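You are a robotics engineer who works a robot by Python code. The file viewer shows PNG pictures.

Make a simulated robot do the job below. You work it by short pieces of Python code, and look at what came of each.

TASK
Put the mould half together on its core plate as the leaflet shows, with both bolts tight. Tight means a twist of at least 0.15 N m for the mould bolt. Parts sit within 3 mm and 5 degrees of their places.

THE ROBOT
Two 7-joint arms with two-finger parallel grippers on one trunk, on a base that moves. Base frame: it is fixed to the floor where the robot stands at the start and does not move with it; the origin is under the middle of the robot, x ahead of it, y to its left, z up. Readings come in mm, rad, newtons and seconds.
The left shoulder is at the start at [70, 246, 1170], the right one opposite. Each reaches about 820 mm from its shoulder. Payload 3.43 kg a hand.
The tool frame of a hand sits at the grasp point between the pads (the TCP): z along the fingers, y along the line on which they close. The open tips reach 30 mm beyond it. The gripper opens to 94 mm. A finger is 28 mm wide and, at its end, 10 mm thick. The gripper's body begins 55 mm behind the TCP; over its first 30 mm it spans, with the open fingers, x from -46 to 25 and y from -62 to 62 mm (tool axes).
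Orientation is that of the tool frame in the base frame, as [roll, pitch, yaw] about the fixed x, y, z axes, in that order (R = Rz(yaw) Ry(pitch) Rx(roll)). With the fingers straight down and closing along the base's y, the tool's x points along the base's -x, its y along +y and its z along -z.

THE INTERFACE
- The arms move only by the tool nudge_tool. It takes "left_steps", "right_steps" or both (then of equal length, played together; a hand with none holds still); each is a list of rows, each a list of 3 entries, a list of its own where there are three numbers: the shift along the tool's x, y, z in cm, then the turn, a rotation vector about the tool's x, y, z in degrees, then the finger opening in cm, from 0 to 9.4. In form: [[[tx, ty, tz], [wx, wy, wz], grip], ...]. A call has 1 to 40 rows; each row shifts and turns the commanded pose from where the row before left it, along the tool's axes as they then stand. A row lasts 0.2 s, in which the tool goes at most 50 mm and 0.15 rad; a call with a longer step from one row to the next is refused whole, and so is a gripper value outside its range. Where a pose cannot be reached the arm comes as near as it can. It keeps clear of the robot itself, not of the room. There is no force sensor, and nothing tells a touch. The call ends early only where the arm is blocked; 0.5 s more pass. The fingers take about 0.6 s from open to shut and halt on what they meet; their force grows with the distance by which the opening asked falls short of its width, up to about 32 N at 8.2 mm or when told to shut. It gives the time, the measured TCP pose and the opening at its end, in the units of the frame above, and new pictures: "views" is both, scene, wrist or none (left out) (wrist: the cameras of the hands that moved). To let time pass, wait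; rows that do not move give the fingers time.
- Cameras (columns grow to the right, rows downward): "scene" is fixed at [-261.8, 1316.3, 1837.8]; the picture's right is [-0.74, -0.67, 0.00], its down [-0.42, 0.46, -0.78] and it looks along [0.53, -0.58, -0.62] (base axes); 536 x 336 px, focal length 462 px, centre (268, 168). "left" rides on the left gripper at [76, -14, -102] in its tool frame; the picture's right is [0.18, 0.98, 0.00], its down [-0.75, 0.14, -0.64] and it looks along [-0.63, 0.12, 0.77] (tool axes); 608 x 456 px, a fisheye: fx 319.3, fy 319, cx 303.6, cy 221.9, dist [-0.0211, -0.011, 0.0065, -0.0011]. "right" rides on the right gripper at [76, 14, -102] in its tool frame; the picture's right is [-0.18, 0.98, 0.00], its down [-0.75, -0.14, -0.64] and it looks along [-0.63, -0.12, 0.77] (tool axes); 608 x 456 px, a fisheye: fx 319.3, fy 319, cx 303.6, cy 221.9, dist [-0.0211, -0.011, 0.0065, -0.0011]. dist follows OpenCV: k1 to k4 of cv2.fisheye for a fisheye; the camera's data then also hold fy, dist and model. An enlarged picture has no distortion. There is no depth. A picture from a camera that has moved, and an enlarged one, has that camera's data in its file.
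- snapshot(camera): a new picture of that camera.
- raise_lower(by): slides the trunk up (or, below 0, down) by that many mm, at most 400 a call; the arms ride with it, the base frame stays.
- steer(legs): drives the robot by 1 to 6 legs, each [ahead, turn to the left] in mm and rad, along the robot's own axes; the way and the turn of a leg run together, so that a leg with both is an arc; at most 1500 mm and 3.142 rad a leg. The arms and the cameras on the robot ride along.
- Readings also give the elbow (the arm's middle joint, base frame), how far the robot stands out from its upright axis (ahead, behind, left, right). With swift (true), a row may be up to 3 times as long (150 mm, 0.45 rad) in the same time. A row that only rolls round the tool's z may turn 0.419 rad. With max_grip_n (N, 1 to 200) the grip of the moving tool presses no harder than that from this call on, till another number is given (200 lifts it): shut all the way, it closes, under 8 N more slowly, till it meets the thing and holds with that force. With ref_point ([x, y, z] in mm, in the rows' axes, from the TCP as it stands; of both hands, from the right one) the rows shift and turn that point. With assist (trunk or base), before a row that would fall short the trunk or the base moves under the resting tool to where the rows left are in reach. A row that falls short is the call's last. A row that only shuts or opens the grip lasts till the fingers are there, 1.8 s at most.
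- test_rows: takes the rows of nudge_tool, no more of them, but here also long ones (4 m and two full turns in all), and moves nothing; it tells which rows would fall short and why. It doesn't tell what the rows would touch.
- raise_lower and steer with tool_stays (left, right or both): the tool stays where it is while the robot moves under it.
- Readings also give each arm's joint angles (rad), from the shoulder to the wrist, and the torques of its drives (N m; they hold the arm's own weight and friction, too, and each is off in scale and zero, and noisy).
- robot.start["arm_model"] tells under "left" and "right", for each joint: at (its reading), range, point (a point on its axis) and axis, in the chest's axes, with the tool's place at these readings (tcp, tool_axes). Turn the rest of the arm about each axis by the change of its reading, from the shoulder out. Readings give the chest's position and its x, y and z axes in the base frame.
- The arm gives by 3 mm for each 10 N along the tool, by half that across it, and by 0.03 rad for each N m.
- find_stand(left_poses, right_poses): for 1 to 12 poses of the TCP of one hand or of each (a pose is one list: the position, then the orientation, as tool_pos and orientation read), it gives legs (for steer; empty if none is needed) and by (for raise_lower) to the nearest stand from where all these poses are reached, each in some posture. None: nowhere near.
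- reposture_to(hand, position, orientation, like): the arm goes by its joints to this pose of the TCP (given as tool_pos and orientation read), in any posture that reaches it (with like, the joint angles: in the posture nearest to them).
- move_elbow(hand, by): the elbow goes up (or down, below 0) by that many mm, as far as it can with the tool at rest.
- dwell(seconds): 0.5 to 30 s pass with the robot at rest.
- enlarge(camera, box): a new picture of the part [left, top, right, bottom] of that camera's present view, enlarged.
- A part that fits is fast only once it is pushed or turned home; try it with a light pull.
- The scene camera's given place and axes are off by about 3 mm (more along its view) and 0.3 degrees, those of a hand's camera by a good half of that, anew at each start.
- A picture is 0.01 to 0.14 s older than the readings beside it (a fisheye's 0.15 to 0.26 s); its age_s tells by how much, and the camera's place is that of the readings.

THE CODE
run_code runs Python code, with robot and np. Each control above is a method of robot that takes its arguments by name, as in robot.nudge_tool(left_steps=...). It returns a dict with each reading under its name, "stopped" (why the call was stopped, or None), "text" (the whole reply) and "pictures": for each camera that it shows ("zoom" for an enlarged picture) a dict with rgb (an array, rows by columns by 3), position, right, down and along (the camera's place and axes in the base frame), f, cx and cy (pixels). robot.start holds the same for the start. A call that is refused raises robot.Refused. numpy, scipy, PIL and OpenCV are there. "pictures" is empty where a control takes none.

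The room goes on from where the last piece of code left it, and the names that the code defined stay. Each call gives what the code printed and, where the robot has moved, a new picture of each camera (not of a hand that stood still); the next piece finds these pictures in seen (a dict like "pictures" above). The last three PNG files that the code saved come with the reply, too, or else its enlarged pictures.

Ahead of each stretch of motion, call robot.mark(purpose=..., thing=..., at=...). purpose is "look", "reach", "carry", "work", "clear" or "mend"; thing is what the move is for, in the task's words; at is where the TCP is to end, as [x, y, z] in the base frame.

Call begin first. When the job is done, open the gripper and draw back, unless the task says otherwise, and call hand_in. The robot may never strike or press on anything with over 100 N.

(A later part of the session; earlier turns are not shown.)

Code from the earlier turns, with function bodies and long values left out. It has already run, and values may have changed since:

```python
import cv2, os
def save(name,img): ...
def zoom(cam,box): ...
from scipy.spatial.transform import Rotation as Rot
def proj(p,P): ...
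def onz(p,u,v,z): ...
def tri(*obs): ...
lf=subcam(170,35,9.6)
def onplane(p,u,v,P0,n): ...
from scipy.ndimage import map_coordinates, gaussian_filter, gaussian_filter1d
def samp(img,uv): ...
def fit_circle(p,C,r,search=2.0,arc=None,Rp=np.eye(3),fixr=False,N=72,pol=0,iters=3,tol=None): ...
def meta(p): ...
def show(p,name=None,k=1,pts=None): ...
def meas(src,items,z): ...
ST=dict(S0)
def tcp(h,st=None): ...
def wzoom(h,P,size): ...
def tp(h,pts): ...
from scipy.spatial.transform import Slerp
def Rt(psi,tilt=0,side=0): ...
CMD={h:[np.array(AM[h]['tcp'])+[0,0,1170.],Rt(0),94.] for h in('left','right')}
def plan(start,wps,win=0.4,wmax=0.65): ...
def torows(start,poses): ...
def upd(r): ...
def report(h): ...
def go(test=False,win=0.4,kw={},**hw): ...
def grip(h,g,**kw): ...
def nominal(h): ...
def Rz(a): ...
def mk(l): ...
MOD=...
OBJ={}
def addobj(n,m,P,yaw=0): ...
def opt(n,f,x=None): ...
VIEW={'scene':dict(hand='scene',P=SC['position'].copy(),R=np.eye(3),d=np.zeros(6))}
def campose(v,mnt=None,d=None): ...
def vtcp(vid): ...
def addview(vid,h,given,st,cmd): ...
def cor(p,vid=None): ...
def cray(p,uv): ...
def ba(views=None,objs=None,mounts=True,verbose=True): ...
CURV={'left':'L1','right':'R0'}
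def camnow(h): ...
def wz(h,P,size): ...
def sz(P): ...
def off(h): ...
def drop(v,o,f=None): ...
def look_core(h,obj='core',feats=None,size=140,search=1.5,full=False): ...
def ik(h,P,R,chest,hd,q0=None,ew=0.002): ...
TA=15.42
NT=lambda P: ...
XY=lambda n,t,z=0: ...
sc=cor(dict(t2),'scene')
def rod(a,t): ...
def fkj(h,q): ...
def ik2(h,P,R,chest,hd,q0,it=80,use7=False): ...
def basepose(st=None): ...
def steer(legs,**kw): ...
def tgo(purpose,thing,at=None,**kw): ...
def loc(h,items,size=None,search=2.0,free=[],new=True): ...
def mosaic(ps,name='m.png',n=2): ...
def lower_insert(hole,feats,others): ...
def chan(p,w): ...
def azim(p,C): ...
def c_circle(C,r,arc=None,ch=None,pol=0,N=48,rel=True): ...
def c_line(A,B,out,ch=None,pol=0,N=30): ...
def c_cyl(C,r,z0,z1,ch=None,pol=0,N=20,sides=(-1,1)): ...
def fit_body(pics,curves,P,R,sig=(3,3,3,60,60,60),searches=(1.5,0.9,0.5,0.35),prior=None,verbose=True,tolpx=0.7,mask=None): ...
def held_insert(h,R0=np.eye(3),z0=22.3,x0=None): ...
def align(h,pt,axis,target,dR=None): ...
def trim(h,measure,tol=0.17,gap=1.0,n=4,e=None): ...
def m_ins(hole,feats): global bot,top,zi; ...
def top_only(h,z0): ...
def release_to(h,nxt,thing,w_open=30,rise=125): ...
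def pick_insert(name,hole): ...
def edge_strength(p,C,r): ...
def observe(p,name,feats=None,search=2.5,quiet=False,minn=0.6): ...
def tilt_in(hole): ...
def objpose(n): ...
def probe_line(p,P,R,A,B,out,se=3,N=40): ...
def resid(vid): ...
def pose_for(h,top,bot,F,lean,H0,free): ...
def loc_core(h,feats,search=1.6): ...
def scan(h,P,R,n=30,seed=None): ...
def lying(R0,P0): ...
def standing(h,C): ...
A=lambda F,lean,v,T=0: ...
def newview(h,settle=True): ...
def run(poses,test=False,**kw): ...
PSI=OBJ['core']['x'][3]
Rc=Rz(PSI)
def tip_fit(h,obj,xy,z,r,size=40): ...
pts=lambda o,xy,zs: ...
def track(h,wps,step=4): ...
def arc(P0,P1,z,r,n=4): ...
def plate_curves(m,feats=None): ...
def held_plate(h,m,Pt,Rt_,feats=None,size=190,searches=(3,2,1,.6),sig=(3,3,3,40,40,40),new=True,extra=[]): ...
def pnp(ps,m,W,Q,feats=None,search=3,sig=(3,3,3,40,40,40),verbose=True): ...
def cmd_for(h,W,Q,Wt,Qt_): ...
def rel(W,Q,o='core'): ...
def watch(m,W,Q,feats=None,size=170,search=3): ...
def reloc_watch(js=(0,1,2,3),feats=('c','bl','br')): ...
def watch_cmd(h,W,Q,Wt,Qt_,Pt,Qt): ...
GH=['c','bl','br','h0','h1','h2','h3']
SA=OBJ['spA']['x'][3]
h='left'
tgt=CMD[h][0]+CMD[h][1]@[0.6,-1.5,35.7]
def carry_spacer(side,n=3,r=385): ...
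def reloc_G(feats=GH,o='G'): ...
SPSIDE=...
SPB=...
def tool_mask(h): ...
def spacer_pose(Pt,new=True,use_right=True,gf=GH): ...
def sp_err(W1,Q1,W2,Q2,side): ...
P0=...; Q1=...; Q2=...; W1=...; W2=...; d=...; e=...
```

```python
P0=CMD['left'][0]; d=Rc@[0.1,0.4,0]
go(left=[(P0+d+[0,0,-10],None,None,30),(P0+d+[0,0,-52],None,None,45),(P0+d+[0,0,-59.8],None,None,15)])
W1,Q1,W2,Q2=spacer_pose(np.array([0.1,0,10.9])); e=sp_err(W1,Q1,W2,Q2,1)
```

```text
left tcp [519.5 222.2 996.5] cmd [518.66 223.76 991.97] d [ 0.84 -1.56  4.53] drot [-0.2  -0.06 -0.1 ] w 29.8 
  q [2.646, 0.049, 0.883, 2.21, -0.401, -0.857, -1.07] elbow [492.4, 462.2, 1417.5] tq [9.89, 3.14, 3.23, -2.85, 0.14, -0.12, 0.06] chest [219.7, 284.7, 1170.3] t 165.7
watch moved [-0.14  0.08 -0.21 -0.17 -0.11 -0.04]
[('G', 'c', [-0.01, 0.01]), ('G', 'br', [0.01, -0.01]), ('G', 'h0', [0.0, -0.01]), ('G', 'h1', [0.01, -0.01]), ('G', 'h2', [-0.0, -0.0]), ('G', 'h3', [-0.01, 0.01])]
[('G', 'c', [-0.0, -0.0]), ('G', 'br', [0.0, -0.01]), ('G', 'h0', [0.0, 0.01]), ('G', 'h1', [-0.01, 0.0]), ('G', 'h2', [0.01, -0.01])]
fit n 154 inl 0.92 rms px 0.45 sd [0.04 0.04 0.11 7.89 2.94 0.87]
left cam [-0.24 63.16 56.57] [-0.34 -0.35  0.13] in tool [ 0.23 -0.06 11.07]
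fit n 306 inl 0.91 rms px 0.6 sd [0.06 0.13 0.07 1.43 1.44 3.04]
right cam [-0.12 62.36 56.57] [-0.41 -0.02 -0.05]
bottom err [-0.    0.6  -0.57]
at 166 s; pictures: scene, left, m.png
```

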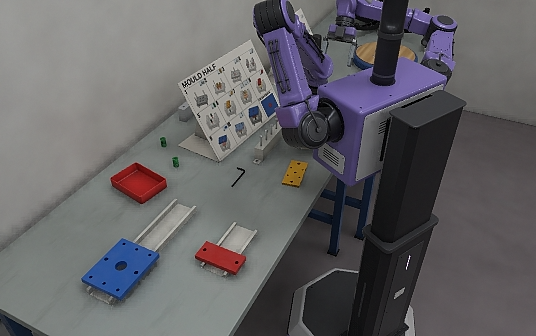

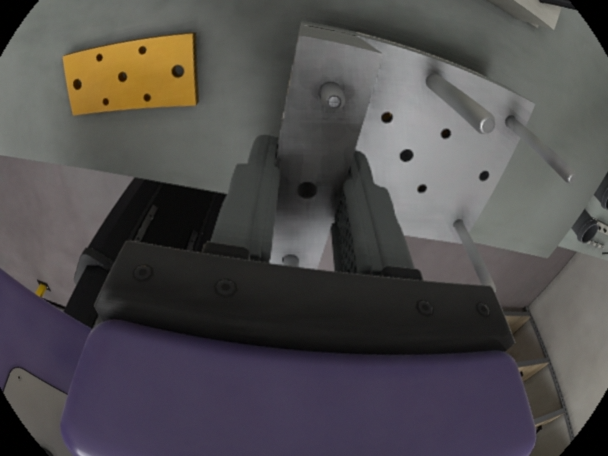

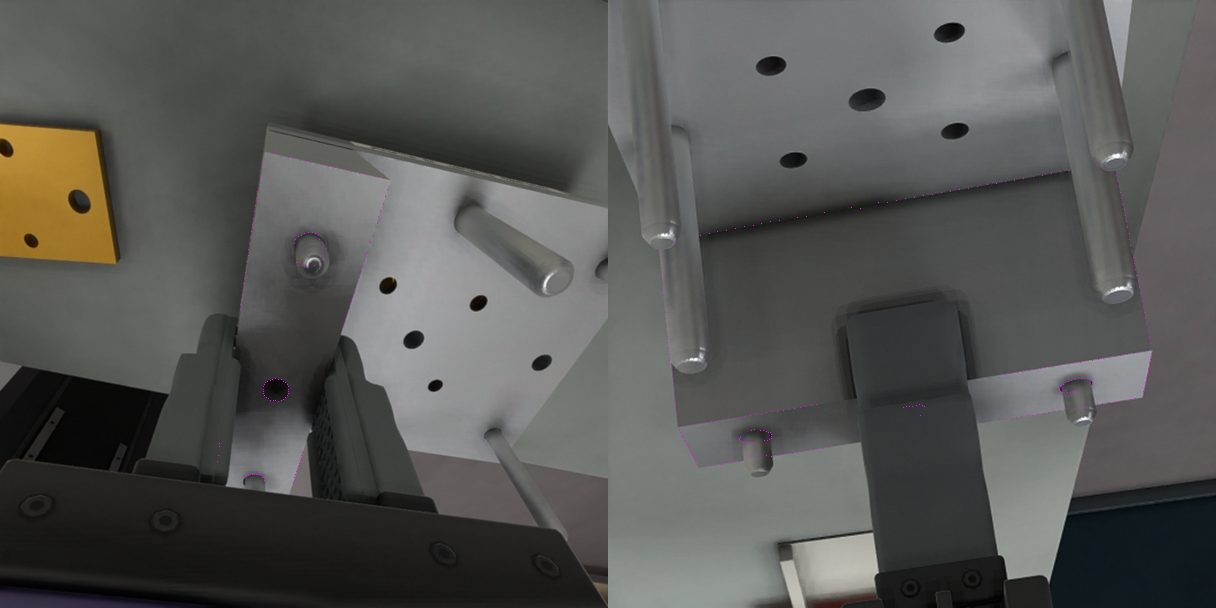

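```python
addobj('SA','spacer',opt('G',(-0.15,62.8,56.5)),PSI)
chest,hd=basepose(); Ppre=chest+Rz(hd)@[335,500,0]; Ppre[2]=1125; Rpre=Rt(hd-26.4); P0=CMD['left'][0]
ar=arc(P0,Ppre,1100,370,3)
w=[(None,None,44,50,0.4),(None,None,44,50,0.2),(P0+[0,0,55],None,46,150)]+[(a,Rt(PSI-180+(i+1)*30.5),50,230) for i,a in enumerate(ar)]+[(Ppre,Rpre,54,230)]
tgo('clear','spacer block',left=w)
lfc=cor(dict(lf),'scene'); hB=onz(lfc,131,689,915.2); SBc=hB+44*Rz(SA)[:,0]; addobj('spB','spacer',SBc,SA); print('spB',SBc,NT(SBc))
a_=onz(lfc,480,1218,861);b_=onz(lfc,1082,710,861);e_=(b_-a_)/np.linalg.norm(b_-a_); LT=[onplane(lfc,73,465,a_,e_),onplane(lfc,772,43,b_,e_)]; print('leaflet top',LT,NT(LT[0]),NT(LT[1]),'bottom',NT(a_),NT(b_))
def segdist(A,B,C,D):
    s=np.linspace(0,1,60)[:,None]; return np.linalg.norm((A+s*(B-A))[:,None]-(C+s*(D-C))[None],axis=2).min()
for fwd,turn in((60,-35),(90,-35),(110,-30),(0,-45)):
    ch=chest+Rz(hd+turn/2)@[fwd,0,90]; h2=hd+turn; save_=(chest,hd); chest,hd=ch,h2
    o=scan('left',SBc+[0,0,6],Rt(SA),n=14,seed=[2.2,.7,-.5,1.2,.3,-.9,-1.2]); chest,hd=save_
    print(fwd,turn,'centre',NT(ch),'shoulder',NT(ch+Rz(h2)@[70,246,0]),'pin in robot frame',(Rz(-h2)@(opt('core',(-44,63,0))-ch))[:2],'column',NT(ch+Rz(h2)@[-40,75,0]))
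    for q,el in o[::4]: print('   ',q,el.round(),'forearm axis to leaflet top',segdist(el,SBc+[0,0,196],*LT).round())
```

```text
24 rows: every row is in reach
left tcp [ 657.4  692.1 1128.9] cmd [ 659.29  695.36 1125.  ] d [-1.89 -3.26  3.9 ] drot [ 0.2  -0.09 -0.27] w 54.3 
  q [2.054, 1.778, 1.588, 1.983, -0.161, -2.866, 1.065] elbow [382.6, 795.8, 1156.3] tq [4.98, -5.33, 7.38, 0.4, 0.09, -0.05, -0.07] chest [219.2, 284.2, 1169.0] t 171.9
spB [1034.64  345.08  915.2 ] [1089.15   57.55]
leaflet top [array([ 866.32,  512.75, 1120.77]), array([ 934.17,   99.03, 1122.32])] [971.47 263.94] [ 926.88 -152.92] bottom [820.41 279.87] [ 776.44 -137.06]
60 -35 centre [328.89 172.7 ] shoulder [580.32 219.62] pin in robot frame [172.82 122.39] column [378.22 241.92]
    [ 1.05  0.15 -1.75  1.16 -1.62  1.92 -5.49] [ 719.  230. 1124.] forearm axis to leaflet top 5.0
    [ 2.12  0.9  -0.15  1.16 -0.16 -0.92 -0.81] [ 783.  397. 1327.] forearm axis to leaflet top 85.0
    [ 2.02  0.67 -0.43  1.16  0.42 -0.89 -1.13] [ 782.  336. 1332.] forearm axis to leaflet top 84.0
    [ 2.07  0.77 -0.31  1.16  0.16 -0.89 -0.99] [ 783.  363. 1333.] forearm axis to leaflet top 86.0
90 -35 centre [349.71 151.1 ] shoulder [601.14 198.02] pin in robot frame [144.21 113.37] column [399.04 220.33]
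    [ 1.89  0.39 -0.76  1.32  1.14 -0.97 -1.51] [ 792.  249. 1322.] forearm axis to leaflet top 81.0
    [ 2.09  0.62 -0.52  1.32  0.5  -0.8  -1.25] [ 801.  316. 1351.] forearm axis to leaflet top 92.0
    [ 2.2   0.8  -0.37  1.32  0.04 -0.79 -0.98] [ 802.  366. 1353.] forearm axis to leaflet top 95.0
    [ 2.18  0.76 -0.4   1.32  0.13 -0.79 -1.04] [ 803.  355. 1354.] forearm axis to leaflet top 94.0
110 -30 centre [366.98 140.11] shoulder [613.35 208.76] pin in robot frame [135.16  91.38] column [410.08 213.37]
    [ 0.39  0.39 -2.55  1.37 -0.88  2.46 -5.31] [ 711.  371. 1028.] forearm axis to leaflet top 46.0
    [ 2.04  0.46 -0.52  1.37  0.65 -0.8  -1.32] [ 805.  305. 1353.] forearm axis to leaflet top 93.0
    [ 2.1   0.55 -0.43  1.37  0.4  -0.76 -1.19] [ 808.  332. 1358.] forearm axis to leaflet top 96.0
    [ 2.12  0.6  -0.39  1.37  0.28 -0.76 -1.12] [ 809.  344. 1359.] forearm axis to leaflet top 97.0
0 -45 centre [287.25 215.9 ] shoulder [543.   218.44] pin in robot frame [202.16 178.24] column [347.84 275.5 ]
    [ 1.71  0.68 -0.79  0.9   1.19 -1.2  -1.28] [ 746.  278. 1269.] forearm axis to leaflet top 56.0
    [ 1.91  0.87 -0.47  0.9   0.54 -1.07 -1.1 ] [ 753.  328. 1294.] forearm axis to leaflet top 67.0
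    [ 1.93  0.9  -0.43  0.9   0.46 -1.06 -1.07] [ 754.  335. 1295.] forearm axis to leaflet top 68.0
    [ 1.95  0.94 -0.37  0.9   0.35 -1.05 -1.03] [ 754.  344. 1296.] forearm axis to leaflet top 69.0
at 172 s; pictures: scene, left
```

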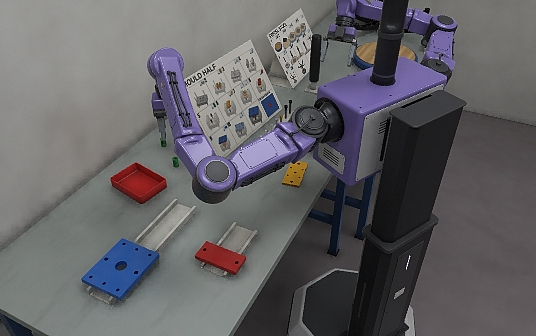

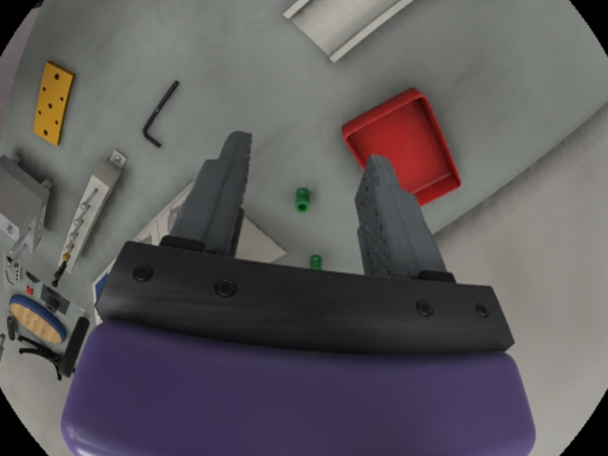

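```python
newview('left',settle=False)
p1=wz('left',opt('spr1','c')-[0,0,15],70); p2=wz('left',opt('spr2','c')-[0,0,15],70)
s1=sz(opt('spr1','c')); s2=sz(opt('spr2','c')); 
def crop(p,P,n=60,k=5):
    u,v=proj(p,np.array(P,float)).astype(int); q=dict(meta(p)); q['rgb']=cv2.resize(p['rgb'][v-n:v+n,u-n:u+n],None,fx=k,fy=k,interpolation=cv2.INTER_CUBIC); q['f']=p['f']*k;q['cx']=(p['cx']-u+n)*k;q['cy']=(p['cy']-v+n)*k; return q
c1=crop(s1,opt('spr1','c')-[0,0,15]);c2=crop(s2,opt('spr2','c')-[0,0,15])
mosaic([p1,p2,c1,c2])
robot.mark(purpose='reach',thing='spacer block',at=(SBc+[0,0,6]).tolist())
r=robot.move_elbow(hand='left',by=230); upd(r); print(r['stopped']); report('left')
def lift(by,**kw):
    c0,_=basepose(); r=robot.raise_lower(by=by,**kw); upd(r); c1,_=basepose(); print(r['stopped'],c1-c0,ST['trunk travel left (down, up)'])
    for h in CMD:
        if kw.get('tool_stays') not in(h,'both'): CMD[h][0]=CMD[h][0]+[0,0,by]
        report(h)
    ST['_moved']=True
lift(90)
```

```text
None
left tcp [ 657.6  691.7 1129. ] cmd [ 659.29  695.36 1125.  ] d [-1.69 -3.66  4.  ] drot [ 0.47 -0.02 -0.33] w 54.3 
  q [0.785, 2.047, 2.571, 1.979, -0.464, -2.07, 0.358] elbow [338.4, 782.3, 1272.7] tq [5.01, 8.4, 7.2, -1.96, 0.04, 0.11, -0.14] chest [219.6, 283.9, 1169.2] t 174.1
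None [ 0.   0.6 91.8] [-840.0, 0.0]
left tcp [ 658.4  691.9 1216.7] cmd [ 659.29  695.36 1215.  ] d [-0.89 -3.46  1.7 ] drot [ 0.31 -0.04 -0.33] w 54.3 
  q [0.791, 2.046, 2.56, 1.981, -0.471, -2.061, 0.354] elbow [340.8, 781.1, 1362.9] tq [3.98, 8.52, 7.75, -1.99, 0.09, -0.04, -0.07] chest [219.6, 284.5, 1261.0] t 175.8
right tcp [ 617.7  -29.7 1198.2] cmd [ 616.97  -29.18 1198.44] d [ 0.73 -0.52 -0.24] drot [-0.12  0.19  0.05] w 91.8 
  q [1.819, 1.045, 1.532, 1.698, 1.616, 2.019, 1.08] elbow [339.6, -239.1, 1300.8] tq [15.25, -2.01, 8.89, -1.41, 0.44, 0.24, -0.05] chest [219.6, 284.5, 1261.0] t 175.8
at 176 s; pictures: scene, right, left, m.png
```

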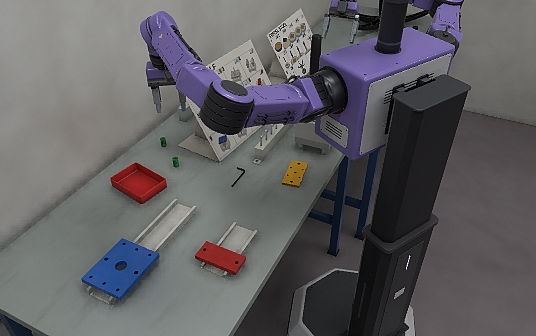

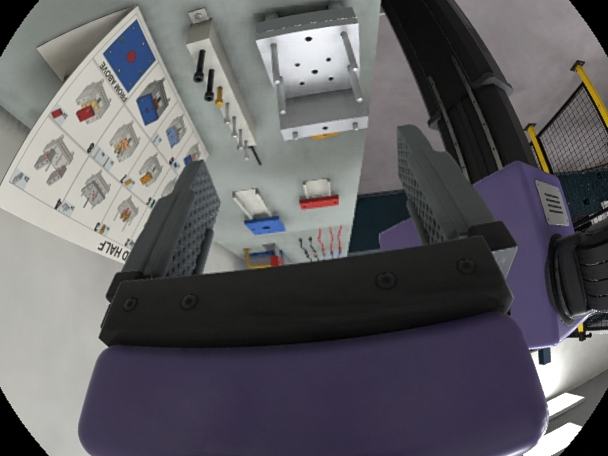

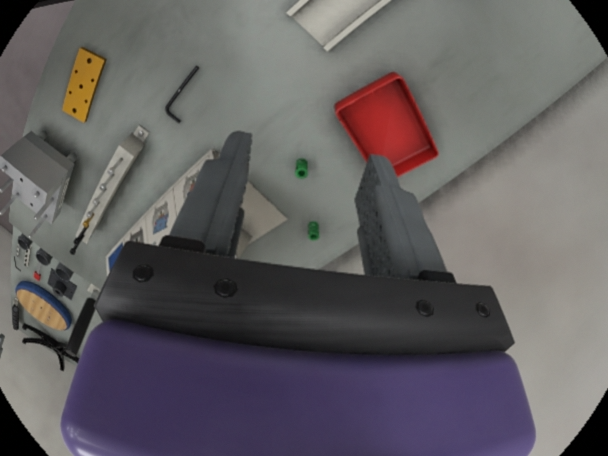

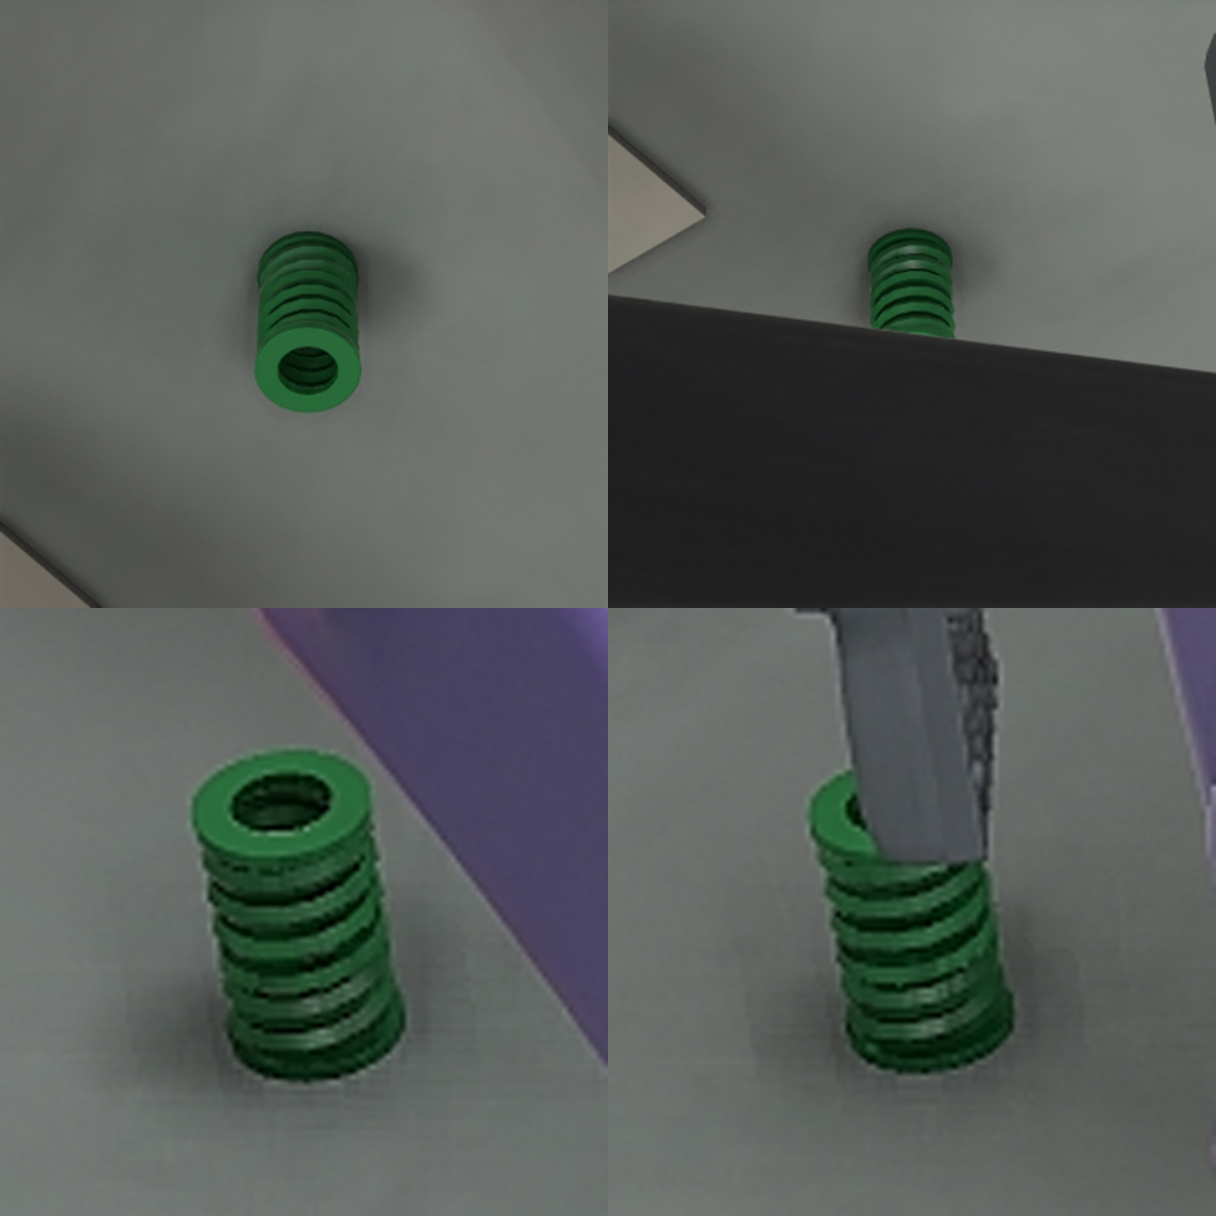

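```python
S1,e1=tri((p1,308,370),(c1,282,800-608)); print('spr1',S1,e1,NT(S1))
print(fit_circle(p1,S1,10,search=1.5),fit_circle(p1,S1,5.6,search=1.5))
OBJ['spr1']['x'][:3]=S1; OBJ['spr2']['x'][:3]=onz(sc,527,82,S1[2]); print(OBJ['spr2']['x'])
chest,hd=basepose(); qn=np.array(ST['left_joint angles'])
def wfk(h,q):
    P,R,pts,J=fkj(h,q); return chest+Rz(hd)@P,Rz(hd)@R,chest+pts@Rz(hd).T
for Pr,z in(((335,500),1215),((385,560),1210)):
  Pq_=chest+Rz(hd)@[*Pr,0]; Pq_[2]=z; print('target',Pq_,NT(Pq_))
  o=scan('left',Pq_,Rpre,n=14,seed=[2.5,.7,-.4,1.9,0,-1.3,-.7])
  for q,el in o[::3]:
    tr=[wfk('left',qn+(q-qn)*s) for s in np.linspace(0,1,11)]
    print(q,el.round(),'tcp n max',max(NT(t[0])[0] for t in tr).round(),'z',min(t[0][2] for t in tr).round(),max(t[0][2] for t in tr).round(),'dev',max(np.linalg.norm(t[0]-Pq_) for t in tr).round(),'elbow z min',min(t[2][3][2] for t in tr).round())
```

```text
spr1 [812.61 603.03 892.25] [0.54 0.54] [943.7  365.25]
{'C': array([813.18, 603.3 , 892.25]), 'r': np.float64(9.952080608369155), 'n': 0.9722222222222222, 'rms': np.float64(0.06747737176623683), 'uv': array([307.95, 370.9 ])} {'C': array([813.2 , 603.28, 892.25]), 'r': np.float64(5.625601629263149), 'n': 1.0, 'rms': np.float64(0.04184600346530091), 'uv': array([307.87, 371.  ])}
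[937.88 557.74 892.25   0.  ]
target [ 659.35  695.4  1215.  ] [820.52 495.05]
[ 2.48 -0.32 -1.22  1.98  1.21 -1.53 -1.39] [ 508.  405. 1478.] tcp n max 821.0 z 982.0 1218.0 dev 418.0 elbow z min 1230.0
[ 2.97 -0.01 -0.83  1.98  0.5  -1.25 -1.01] [ 416.  510. 1543.] tcp n max 821.0 z 1024.0 1218.0 dev 373.0 elbow z min 1251.0
[ 2.97 -0.01 -0.83  1.98  0.5  -1.25 -1.01] [ 416.  510. 1543.] tcp n max 821.0 z 1024.0 1218.0 dev 373.0 elbow z min 1251.0
[ 2.97 -0.01 -0.83  1.98  0.5  -1.25 -1.01] [ 416.  510. 1543.] tcp n max 821.0 z 1024.0 1218.0 dev 373.0 elbow z min 1251.0
[ 2.97 -0.01 -0.83  1.98  0.5  -1.25 -1.01] [ 416.  510. 1543.] tcp n max 821.0 z 1024.0 1218.0 dev 373.0 elbow z min 1251.0
target [ 721.67  742.49 1210.  ] [893.11 523.87]
[ 2.28 -0.12 -1.29  1.66  1.36 -1.65 -1.33] [ 561.  451. 1445.] tcp n max 893.0 z 938.0 1218.0 dev 461.0 elbow z min 1222.0
[ 2.97  0.36 -0.67  1.66  0.19 -1.33 -0.74] [ 438.  608. 1518.] tcp n max 893.0 z 1030.0 1218.0 dev 358.0 elbow z min 1257.0
[ 2.97  0.36 -0.67  1.66  0.19 -1.33 -0.74] [ 438.  608. 1518.] tcp n max 893.0 z 1030.0 1218.0 dev 358.0 elbow z min 1257.0
[ 2.93  0.31 -0.7   1.66  0.26 -1.32 -0.8 ] [ 445.  595. 1520.] tcp n max 893.0 z 1022.0 1218.0 dev 368.0 elbow z min 1256.0
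at 176 s; pictures: none, as the robot has not moved
```

```python
chest0,hd0=basepose()
chest,hd=chest0+Rz(hd0-17.5)@[75,0,0],hd0-35
for zz in(1215,921):
  o=scan('left',np.r_[SBc[:2],zz],Rt(SA),n=30,seed=[0,2.3,2.4,1.2,0,-1.3,-.7]); print('branch A',zz,len(o))
  for q,el in o[::3]: print('   ',q,el.round(),'clear',segdist(el,np.r_[SBc[:2],zz+190],*LT).round())
chest,hd=chest0,hd0
for Pr,z in(((400,560),1170),((430,610),1200),((460,430),1170),((470,300),1150)):
  Pq_=chest+Rz(hd)@[*Pr,0]; Pq_[2]=z; print('target',Pq_,NT(Pq_)); P_=tcp('left')[0]
  o=scan('left',Pq_,Rpre,n=30,seed=[2.0,1.0,.4,1.6,-.3,-1.8,-.3])
  for q,el in o[::5]:
    tr=[wfk('left',qn+(q-qn)*s) for s in np.linspace(0,1,11)]
    print('  ',q,el.round(),'n max',max(NT(t[0])[0] for t in tr).round(),'zmin',min(t[0][2] for t in tr).round(),'dev',max(segdist(P_,Pq_,t[0],t[0]) for t in tr).round())
```

```text
branch A 1215 1
    [ 1.52  0.21 -2.07  1.26 -2.56  2.77  6.35] [ 764.  209. 1261.] clear 192.0
branch A 921 11
    [ 0.36  1.37  2.57  1.25 -1.23 -1.56 -0.22] [ 756.  509. 1200.] clear 38.0
    [ 0.36  1.37  2.57  1.25 -1.23 -1.56 -0.22] [ 756.  509. 1200.] clear 38.0
    [ 0.36  1.37  2.57  1.25 -1.23 -1.56 -0.22] [ 756.  509. 1200.] clear 38.0
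    [ 0.36  1.37  2.57  1.25 -1.23 -1.56 -0.22] [ 756.  509. 1200.] clear 38.0
target [ 736.28  739.08 1170.  ] [906.29 516.71]
   [ 2.94  1.7   0.59  1.66 -0.63 -2.58  0.6 ] [ 428.  786. 1235.] n max 906.0 zmin 1147.0 dev 50.0
   [ 2.22  1.64  1.24  1.66 -0.67 -2.41  0.48] [ 421.  789. 1257.] n max 906.0 zmin 1161.0 dev 32.0
   [ 2.97  0.52 -0.57  1.66 -0.02 -1.26 -0.61] [ 444.  646. 1497.] n max 906.0 zmin 1029.0 dev 300.0
   [ 2.97  0.52 -0.57  1.66 -0.02 -1.26 -0.62] [ 444.  646. 1497.] n max 906.0 zmin 1029.0 dev 300.0
target [ 776.84  780.97 1200.  ] [956.53 546.3 ]
   [ 1.05  1.42  2.57  1.33 -0.63 -2.69  0.51] [ 471.  770. 1253.] n max 957.0 zmin 1200.0 dev 18.0
   [ 2.3   1.47  1.15  1.33 -0.67 -2.4   0.29] [ 457.  775. 1289.] n max 957.0 zmin 1164.0 dev 42.0
   [ 2.96  0.83 -0.31  1.33 -0.23 -1.61 -0.37] [ 453.  708. 1442.] n max 957.0 zmin 1061.0 dev 222.0
   [ 2.91  0.74 -0.39  1.33 -0.12 -1.54 -0.47] [ 461.  689. 1457.] n max 957.0 zmin 1046.0 dev 242.0
   [ 2.84  0.62 -0.49  1.33  0.05 -1.48 -0.6 ] [ 474.  662. 1471.] n max 957.0 zmin 1025.0 dev 267.0
target [ 765.2   598.86 1170.  ] [896.89 373.84]
   [ 0.96  1.28  2.57  1.77 -0.55 -2.66  1.04] [ 499.  752. 1224.] n max 897.0 zmin 1170.0 dev 12.0
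   [ 2.39  1.35  0.93  1.77 -0.66 -2.1   0.63] [ 476.  763. 1312.] n max 897.0 zmin 1142.0 dev 47.0
   [ 2.87  1.13  0.28  1.77 -0.6  -1.77  0.39] [ 464.  745. 1381.] n max 897.0 zmin 1124.0 dev 77.0
   [ 2.94  0.7  -0.08  1.77 -0.34 -1.38  0.  ] [ 458.  674. 1471.] n max 897.0 zmin 1095.0 dev 177.0
   [ 2.92  0.58 -0.15  1.77 -0.23 -1.3  -0.11] [ 459.  649. 1488.] n max 897.0 zmin 1084.0 dev 205.0
   [ 2.9   0.47 -0.22  1.77 -0.1  -1.24 -0.23] [ 462.  620. 1502.] n max 897.0 zmin 1071.0 dev 233.0
target [ 745.43  469.98 1150.  ] [843.56 254.86]
   [ 1.06  1.02  2.42  1.91 -0.53 -2.73  1.45] [ 550.  703. 1198.] n max 847.0 zmin 1148.0 dev 30.0
   [ 2.42  1.05  0.79  1.91 -0.67 -1.74  0.75] [ 518.  715. 1370.] n max 844.0 zmin 1132.0 dev 43.0
   [ 2.63  0.9   0.51  1.91 -0.59 -1.55  0.6 ] [ 507.  694. 1415.] n max 844.0 zmin 1128.0 dev 46.0
   [ 2.8   0.52  0.16  1.91 -0.31 -1.22  0.23] [ 485.  620. 1490.] n max 844.0 zmin 1108.0 dev 130.0
   [ 2.82  0.4   0.08  1.91 -0.18 -1.15  0.1 ] [ 479.  590. 1505.] n max 844.0 zmin 1098.0 dev 158.0
   [ 2.82  0.25 -0.01  1.91 -0.   -1.08 -0.08] [ 473.  551. 1518.] n max 844.0 zmin 1085.0 dev 191.0
at 176 s; pictures: none, as the robot has not moved
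```

```python
Pq_=chest+Rz(hd)@[460,480,0]; Pq_[2]=1205; P_=tcp('left')[0]; best=None
for sd in([2.5,1.2,.7,1.6,-.65,-2.,.5],[2.8,1.1,.3,1.6,-.6,-1.9,.3]):
  for q,el in scan('left',Pq_,Rpre,n=30,seed=sd):
    tr=[wfk('left',qn+(q-qn)*s) for s in np.linspace(0,1,15)]; zm=min(t[0][2] for t in tr)
    if zm>1168 and q[1]<1.4 and q[0]<2.8 and (best is None or el[2]>best[1][2]): best=(q,el,zm,max(segdist(P_,Pq_,t[0],t[0]) for t in tr))
print(best)
def reposture(h,P,R,like):
    r=robot.reposture_to(hand=h,position=[float(x) for x in P],orientation=Rot.from_matrix(R).as_euler('xyz').tolist(),like=[float(x) for x in like]); upd(r)
    CMD[h]=[np.array(P,float),R,CMD[h][2]]; ST['_moved']=True; print(r['stopped']); report(h); return r
robot.mark(purpose='reach',thing='spacer block',at=(SBc+[0,0,6]).tolist())
r=reposture('left',Pq_,Rpre,best[0])
r=robot.move_elbow(hand='left',by=110); upd(r); print(r['stopped']); report('left')
```

```text
(array([ 2.13,  1.39,  1.32,  1.62, -0.57, -2.36,  0.66]), array([ 477.42,  764.34, 1297.16]), np.float64(1168.9940685240642), np.float64(42.63000163894057))
None
left tcp [ 777.3  648.9 1204.2] cmd [ 776.55  647.55 1205.  ] d [ 0.75  1.35 -0.8 ] drot [ 0.08  0.15 -0.1 ] w 54.3 
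  q [2.211, 1.379, 1.223, 1.609, -0.565, -2.349, 0.639] elbow [476.0, 763.7, 1299.5] tq [10.9, -6.86, 7.93, 0.26, -0.08, 0.14, -0.15] chest [218.9, 284.1, 1258.3] t 178.6
None
left tcp [ 776.5  646.6 1205. ] cmd [ 776.55  647.55 1205.  ] d [-0.05 -0.95  0.  ] drot [ 0.08  0.15 -0.1 ] w 54.3 
  q [2.951, 1.079, 0.201, 1.614, -0.496, -1.866, 0.264] elbow [458.1, 740.8, 1390.9] tq [10.84, -10.6, 7.36, -2.53, 0.07, 0.1, -0.13] chest [218.6, 283.6, 1258.7] t 180.3
at 180 s; pictures: scene, left
```

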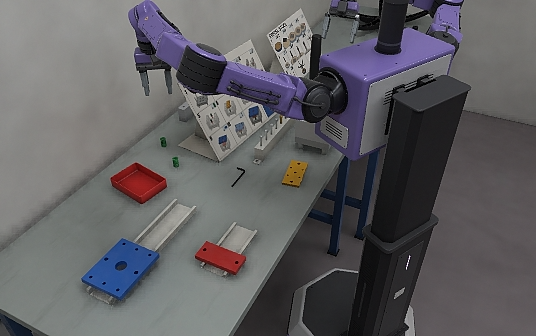

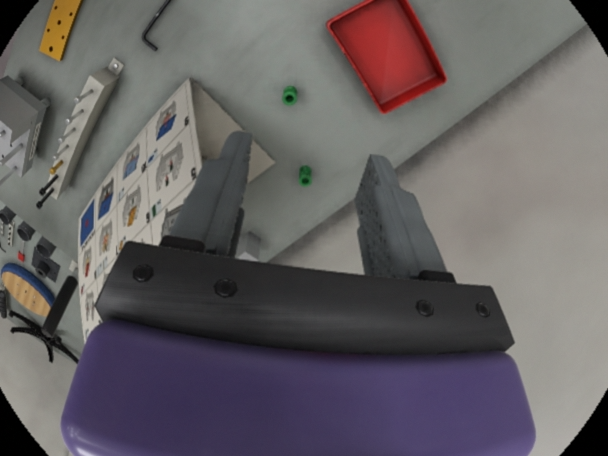

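```python
vid=newview('left')
sl=robot.snapshot(camera='left')['pictures']['left']; sl=cor(dict(sl),vid)
W1_=wz('left',XY(1160,480,1000),330)
ss=cor(zoom('scene',[0,20,200,210]),'scene')
def onwall(p,n,t0,t1,z0,z1,st=2.):
    T,Z=np.meshgrid(np.arange(t0,t1,st),np.arange(z1,z0,-st)); X=np.stack([n+0*T,T,Z],-1)@Rz(TA).T
    return samp(p['rgb'].astype(np.float32),proj(p,X)).mean(-1)
def bp(a): return gaussian_filter(a,2.5)-gaussian_filter(a,12)
for pa in(sl,W1_):
    sc_=[]
    for n in np.arange(1130,1260,6):
        a,b=bp(onwall(pa,n,400,700,900,1090)),bp(onwall(ss,n,400,700,900,1090)); a,b=a[10:-10,10:-10],b[10:-10,10:-10]; sc_.append((int(n),round(float(np.corrcoef(a.ravel(),b.ravel())[0,1]),2)))
    print(sc_)
im=lambda a:np.clip((a-gaussian_filter(a,25))*14+128,0,255).astype(np.uint8)
save('m.png',cv2.resize(np.vstack([im(onwall(p,1175,330,760,860,1120)) for p in(sl,W1_,ss)]),None,fx=3,fy=3))
```

```text
[(1130, 0.27), (1136, 0.29), (1142, 0.26), (1148, 0.27), (1154, 0.31), (1160, 0.36), (1166, 0.41), (1172, 0.43), (1178, 0.4), (1184, 0.35), (1190, 0.28), (1196, 0.2), (1202, 0.13), (1208, 0.08), (1214, 0.05), (1220, 0.06), (1226, 0.1), (1232, 0.15), (1238, 0.2), (1244, 0.24), (1250, 0.27), (1256, 0.27)]
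[(1130, 0.38), (1136, 0.35), (1142, 0.31), (1148, 0.31), (1154, 0.35), (1160, 0.39), (1166, 0.43), (1172, 0.44), (1178, 0.42), (1184, 0.38), (1190, 0.3), (1196, 0.22), (1202, 0.14), (1208, 0.07), (1214, 0.03), (1220, 0.04), (1226, 0.08), (1232, 0.12), (1238, 0.17), (1244, 0.21), (1250, 0.25), (1256, 0.26)]
at 181 s; pictures: scene, m.png
```

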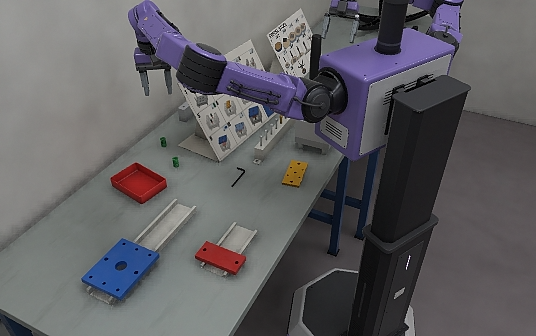

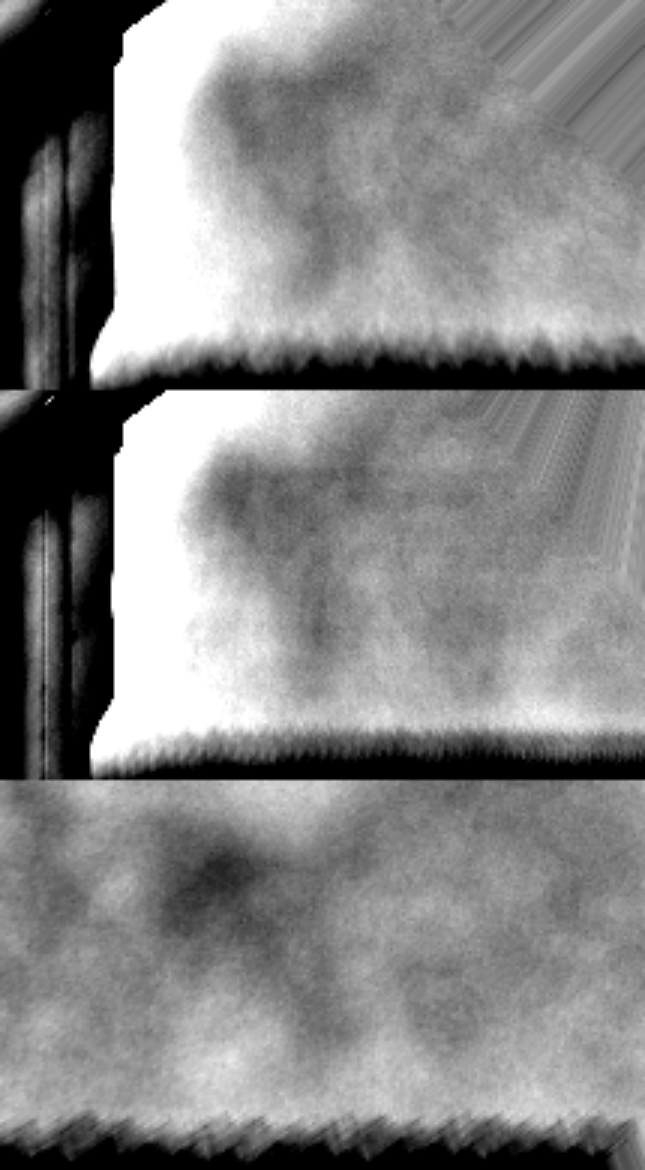

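```python
BASE1=basepose()
robot.mark(purpose='reach',thing='spacer block',at=(SBc+[0,0,6]).tolist())
r=steer([[75,float(np.radians(-35))]]); ST['_moved']=True
chest,hd=basepose(); print(NT(chest),hd-TA,'shoulder',NT(chest+Rz(hd)@[70,246,0]),'hand',NT(tcp('left')[0]))
vid=newview('left'); p=wz('left',SBc,260); show(p,'m.png',k=1.5,pts=[opt('spB',f) for f in MOD['spacer']]);
```

```text
None [281.2, 248.6, -0.848] [ 282.4  245.1 1259.2] -48.109037747539006
left tcp [ 948.5  224.2 1205.7] cmd [ 947.75  222.98 1205.4 ] d [0.75 1.22 0.3 ] drot [ 0.06 -0.02 -0.17] w 54.3 
  q [2.951, 1.08, 0.199, 1.613, -0.497, -1.864, 0.26] elbow [736.6, 483.4, 1395.1] tq [10.1, -10.57, 7.53, -2.34, 0.03, 0.03, -0.09] chest [282.4, 245.1, 1259.2] t 183.3
right tcp [ 430.2 -241.2 1198. ] cmd [ 428.93 -239.89 1198.84] d [ 1.27 -1.31 -0.84] drot [0.02 0.27 0.13] w 91.8 
  q [1.824, 1.045, 1.531, 1.696, 1.616, 2.025, 1.077] elbow [79.2, -250.6, 1300.4] tq [15.03, -2.14, 8.68, -1.25, 0.48, 0.16, -0.07] chest [282.4, 245.1, 1259.2] t 183.3
[337.4  161.19] -63.52903774753901 shoulder [588.82 208.18] hand [973.97 -36.07]
at 184 s; pictures: scene, right, left, m.png
```

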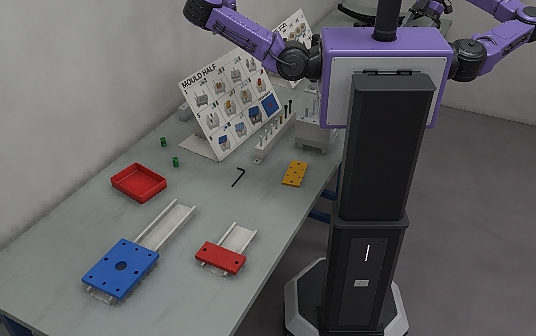

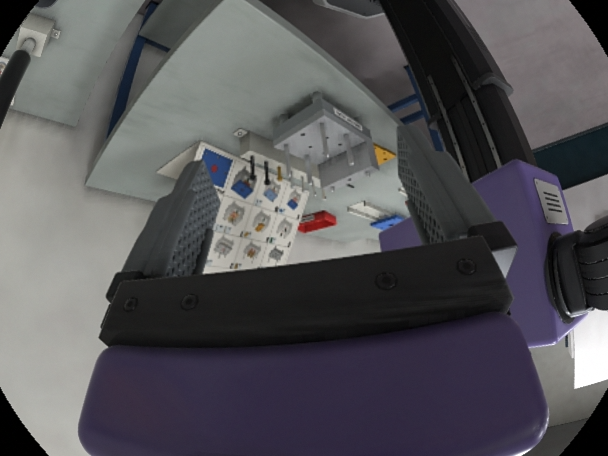

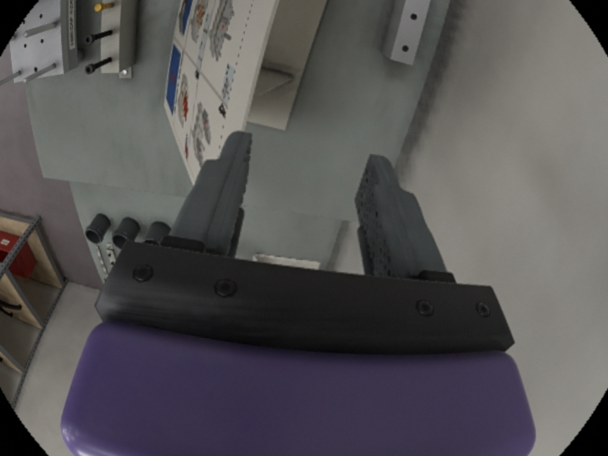

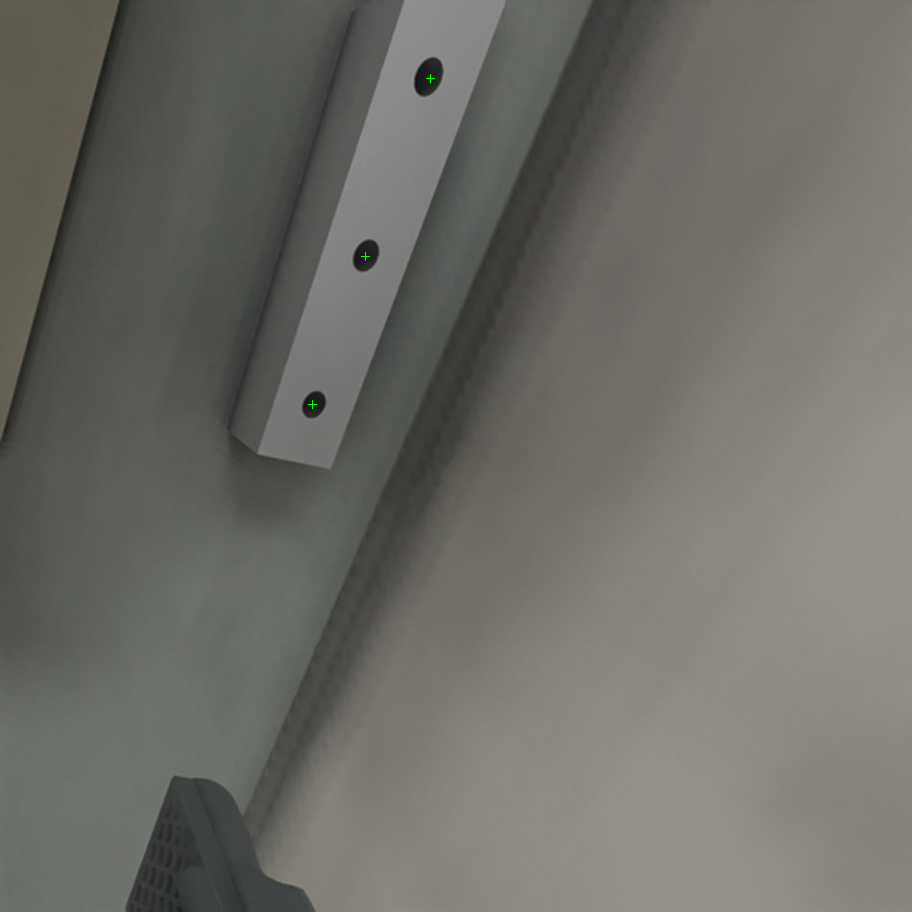

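```python
observe(p,'spB',search=2.5); ba(views=[],objs=['spB'],mounts=False)
SB=OBJ['spB']['x']; Rs=Rt(SB[3]); Pb_=opt('spB',(0,0,0))
tgo('reach','spacer block',at=Pb_+[0,0,6],left=[(XY(1055,35,1195),Rs,50,150),(XY(1080,58,1120),None,50,150),(np.r_[Pb_[:2],1045],None,50,120)])
def clearance(z=None):
    q=np.array(ST['left_joint angles']); P,R,pts=wfk('left',q); print('elbow',pts[3],'wrist',NT(pts[5]),pts[5][2],'forearm axis to leaflet top',segdist(pts[3],pts[5],*LT).round(),'j6 axis (n,t,z)',Rz(hd-TA)@fkj('left',q)[3][3:,5])
clearance()
o=scan('left',Pb_+[0,0,6],Rs,n=14,seed=ST['left_joint angles'])
for q,el in o[::2]: print('   ',q,el.round(),'clear',segdist(el,Pb_+[0,0,196],*LT).round())
s=cor(zoom('scene',[150,0,310,130]),'scene'); show(s,'m.png',k=2);
```

```text
L70 spB {'c': [-0.0, 0.2], 'f': [0.7, 0.3], 'n': [-0.7, 0.0]} miss []
cost 0.0 n 10 rms mm 0.005 bad []
 obj spB [1034.39  345.12  915.97  -73.72]
12 rows: every row is in reach
left tcp [1035.9  347.7 1044. ] cmd [1034.39  345.12 1045.  ] d [ 1.51  2.58 -1.  ] drot [ 0.14  0.14 -0.17] w 51.2 
  q [2.567, 1.529, 0.471, 1.361, -0.96, -1.784, -0.086] elbow [753.3, 528.0, 1266.5] tq [9.61, -11.8, 8.25, 0.66, -0.08, 0.01, -0.07] chest [283.2, 245.5, 1256.5] t 186.7
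elbow [ 751.43  523.31 1266.49] wrist [1089.44   58.14] 1236.8255096956682 forearm axis to leaflet top 131.0 j6 axis (n,t,z) [-0.86 -0.09  0.5 ]
    [ 1.93  1.39  0.67  1.24 -0.96 -1.27 -0.33] [ 772.  490. 1262.] clear 67.0
    [ 2.08  1.34  0.46  1.24 -0.89 -1.22 -0.37] [ 775.  483. 1274.] clear 72.0
    [ 2.12  1.32  0.38  1.24 -0.86 -1.19 -0.39] [ 776.  479. 1279.] clear 73.0
    [ 2.14  1.31  0.35  1.24 -0.85 -1.18 -0.4 ] [ 777.  477. 1282.] clear 74.0
    [ 2.21  0.97 -0.16  1.24 -0.3  -0.91 -0.73] [ 789.  409. 1332.] clear 89.0
at 187 s; pictures: scene, left, m.png
```

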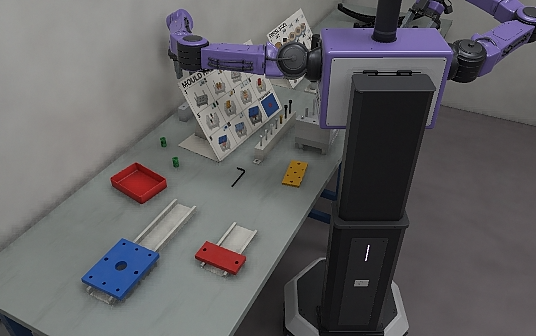

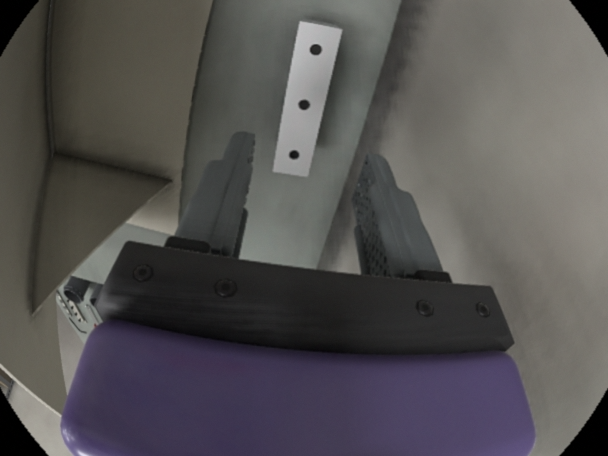

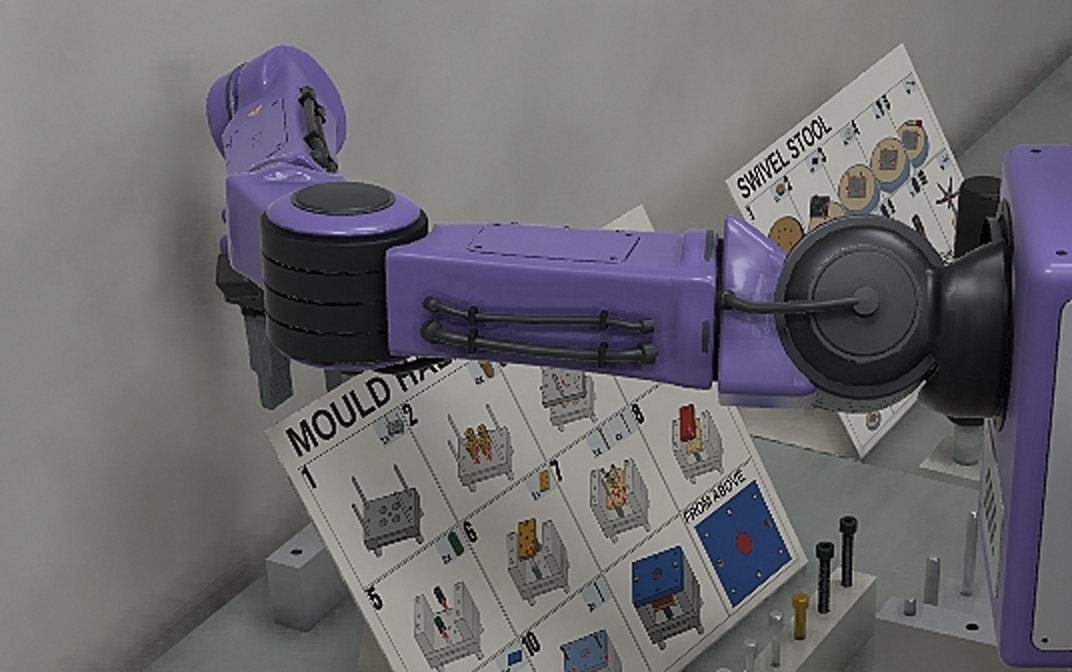

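```python
print(ST['text'])
clearance()
ims=loc('left',['spB'],size=160)
print(off('left'), OBJ['spB'])
s=robot.snapshot(camera='scene')['pictures']['scene']
l=robot.snapshot(camera='left')['pictures']['left']
from PIL import Image
Image.fromarray(l['rgb']).save('l.png')
sz(np.array([900,400,1100]),700) if False else None
mosaic(ims)
```

```text
clock: 0.0
left_tool_pos: [382.8, 453.8, 1243.1]
left_orientation: [3.141, -0.002, -3.141]
left_width: 94.0
left_joint angles: [2.96, -0.164, -0.78, 1.698, 0.771, -1.719, -0.272]
left_joint torques: [8.96, -3.39, -1.53, -5.83, -0.02, 0.04, -0.1]
left_elbow: [142.6, 216.7, 1450.7]
right_tool_pos: [358.5, 27.5, 1152.6]
right_orientation: [-3.141, -0.002, 3.141]
right_width: 93.8
right_joint angles: [2.15, 0.305, 1.534, 1.815, 1.524, 1.915, -2.258]
right_joint torques: [13.39, 2.23, 7.45, -4.23, -0.04, -0.07, -0.04]
right_elbow: [311.0, -303.1, 1325.6]
trunk travel left (down, up): [-750.0, 90.0]
robot x, y, heading: [-1.4, 2.2, -0.003]
stands out: [434.0, 272.0, 517.0, 357.0]
chest position: [0.4, 1.3, 1169.3]
chest axes: [[1.0, 0.0, -0.0001], [0.0, 1.0, -0.0001], [0.0001, 0.0001, 1.0]]
elbow [ 751.43  523.31 1266.49] wrist [1089.44   58.14] 1236.8255096956682 forearm axis to leaflet top 131.0 j6 axis (n,t,z) [-0.86 -0.09  0.5 ]
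L71 spB {'c': [0.6, 0.0], 'f': [0.5, -0.0], 'n': [0.6, 0.0]} miss []
cost 0.1 n 12 rms mm 0.004 bad []
 view L71 [-0.55 -0.   -0.02 -0.    0.02  0.41] true-cmd [ 0.37  1.76 -0.62] [ 0.07  0.01 -0.13]
[ 0.37  1.76 -0.62] {'m': 'spacer', 'x': array([1034.39,  345.12,  915.97,  -73.72]), 'x0': array([1034.64,  345.08,  915.2 ,  -74.62])}
at 187 s; pictures: scene, l.png, m.png
```

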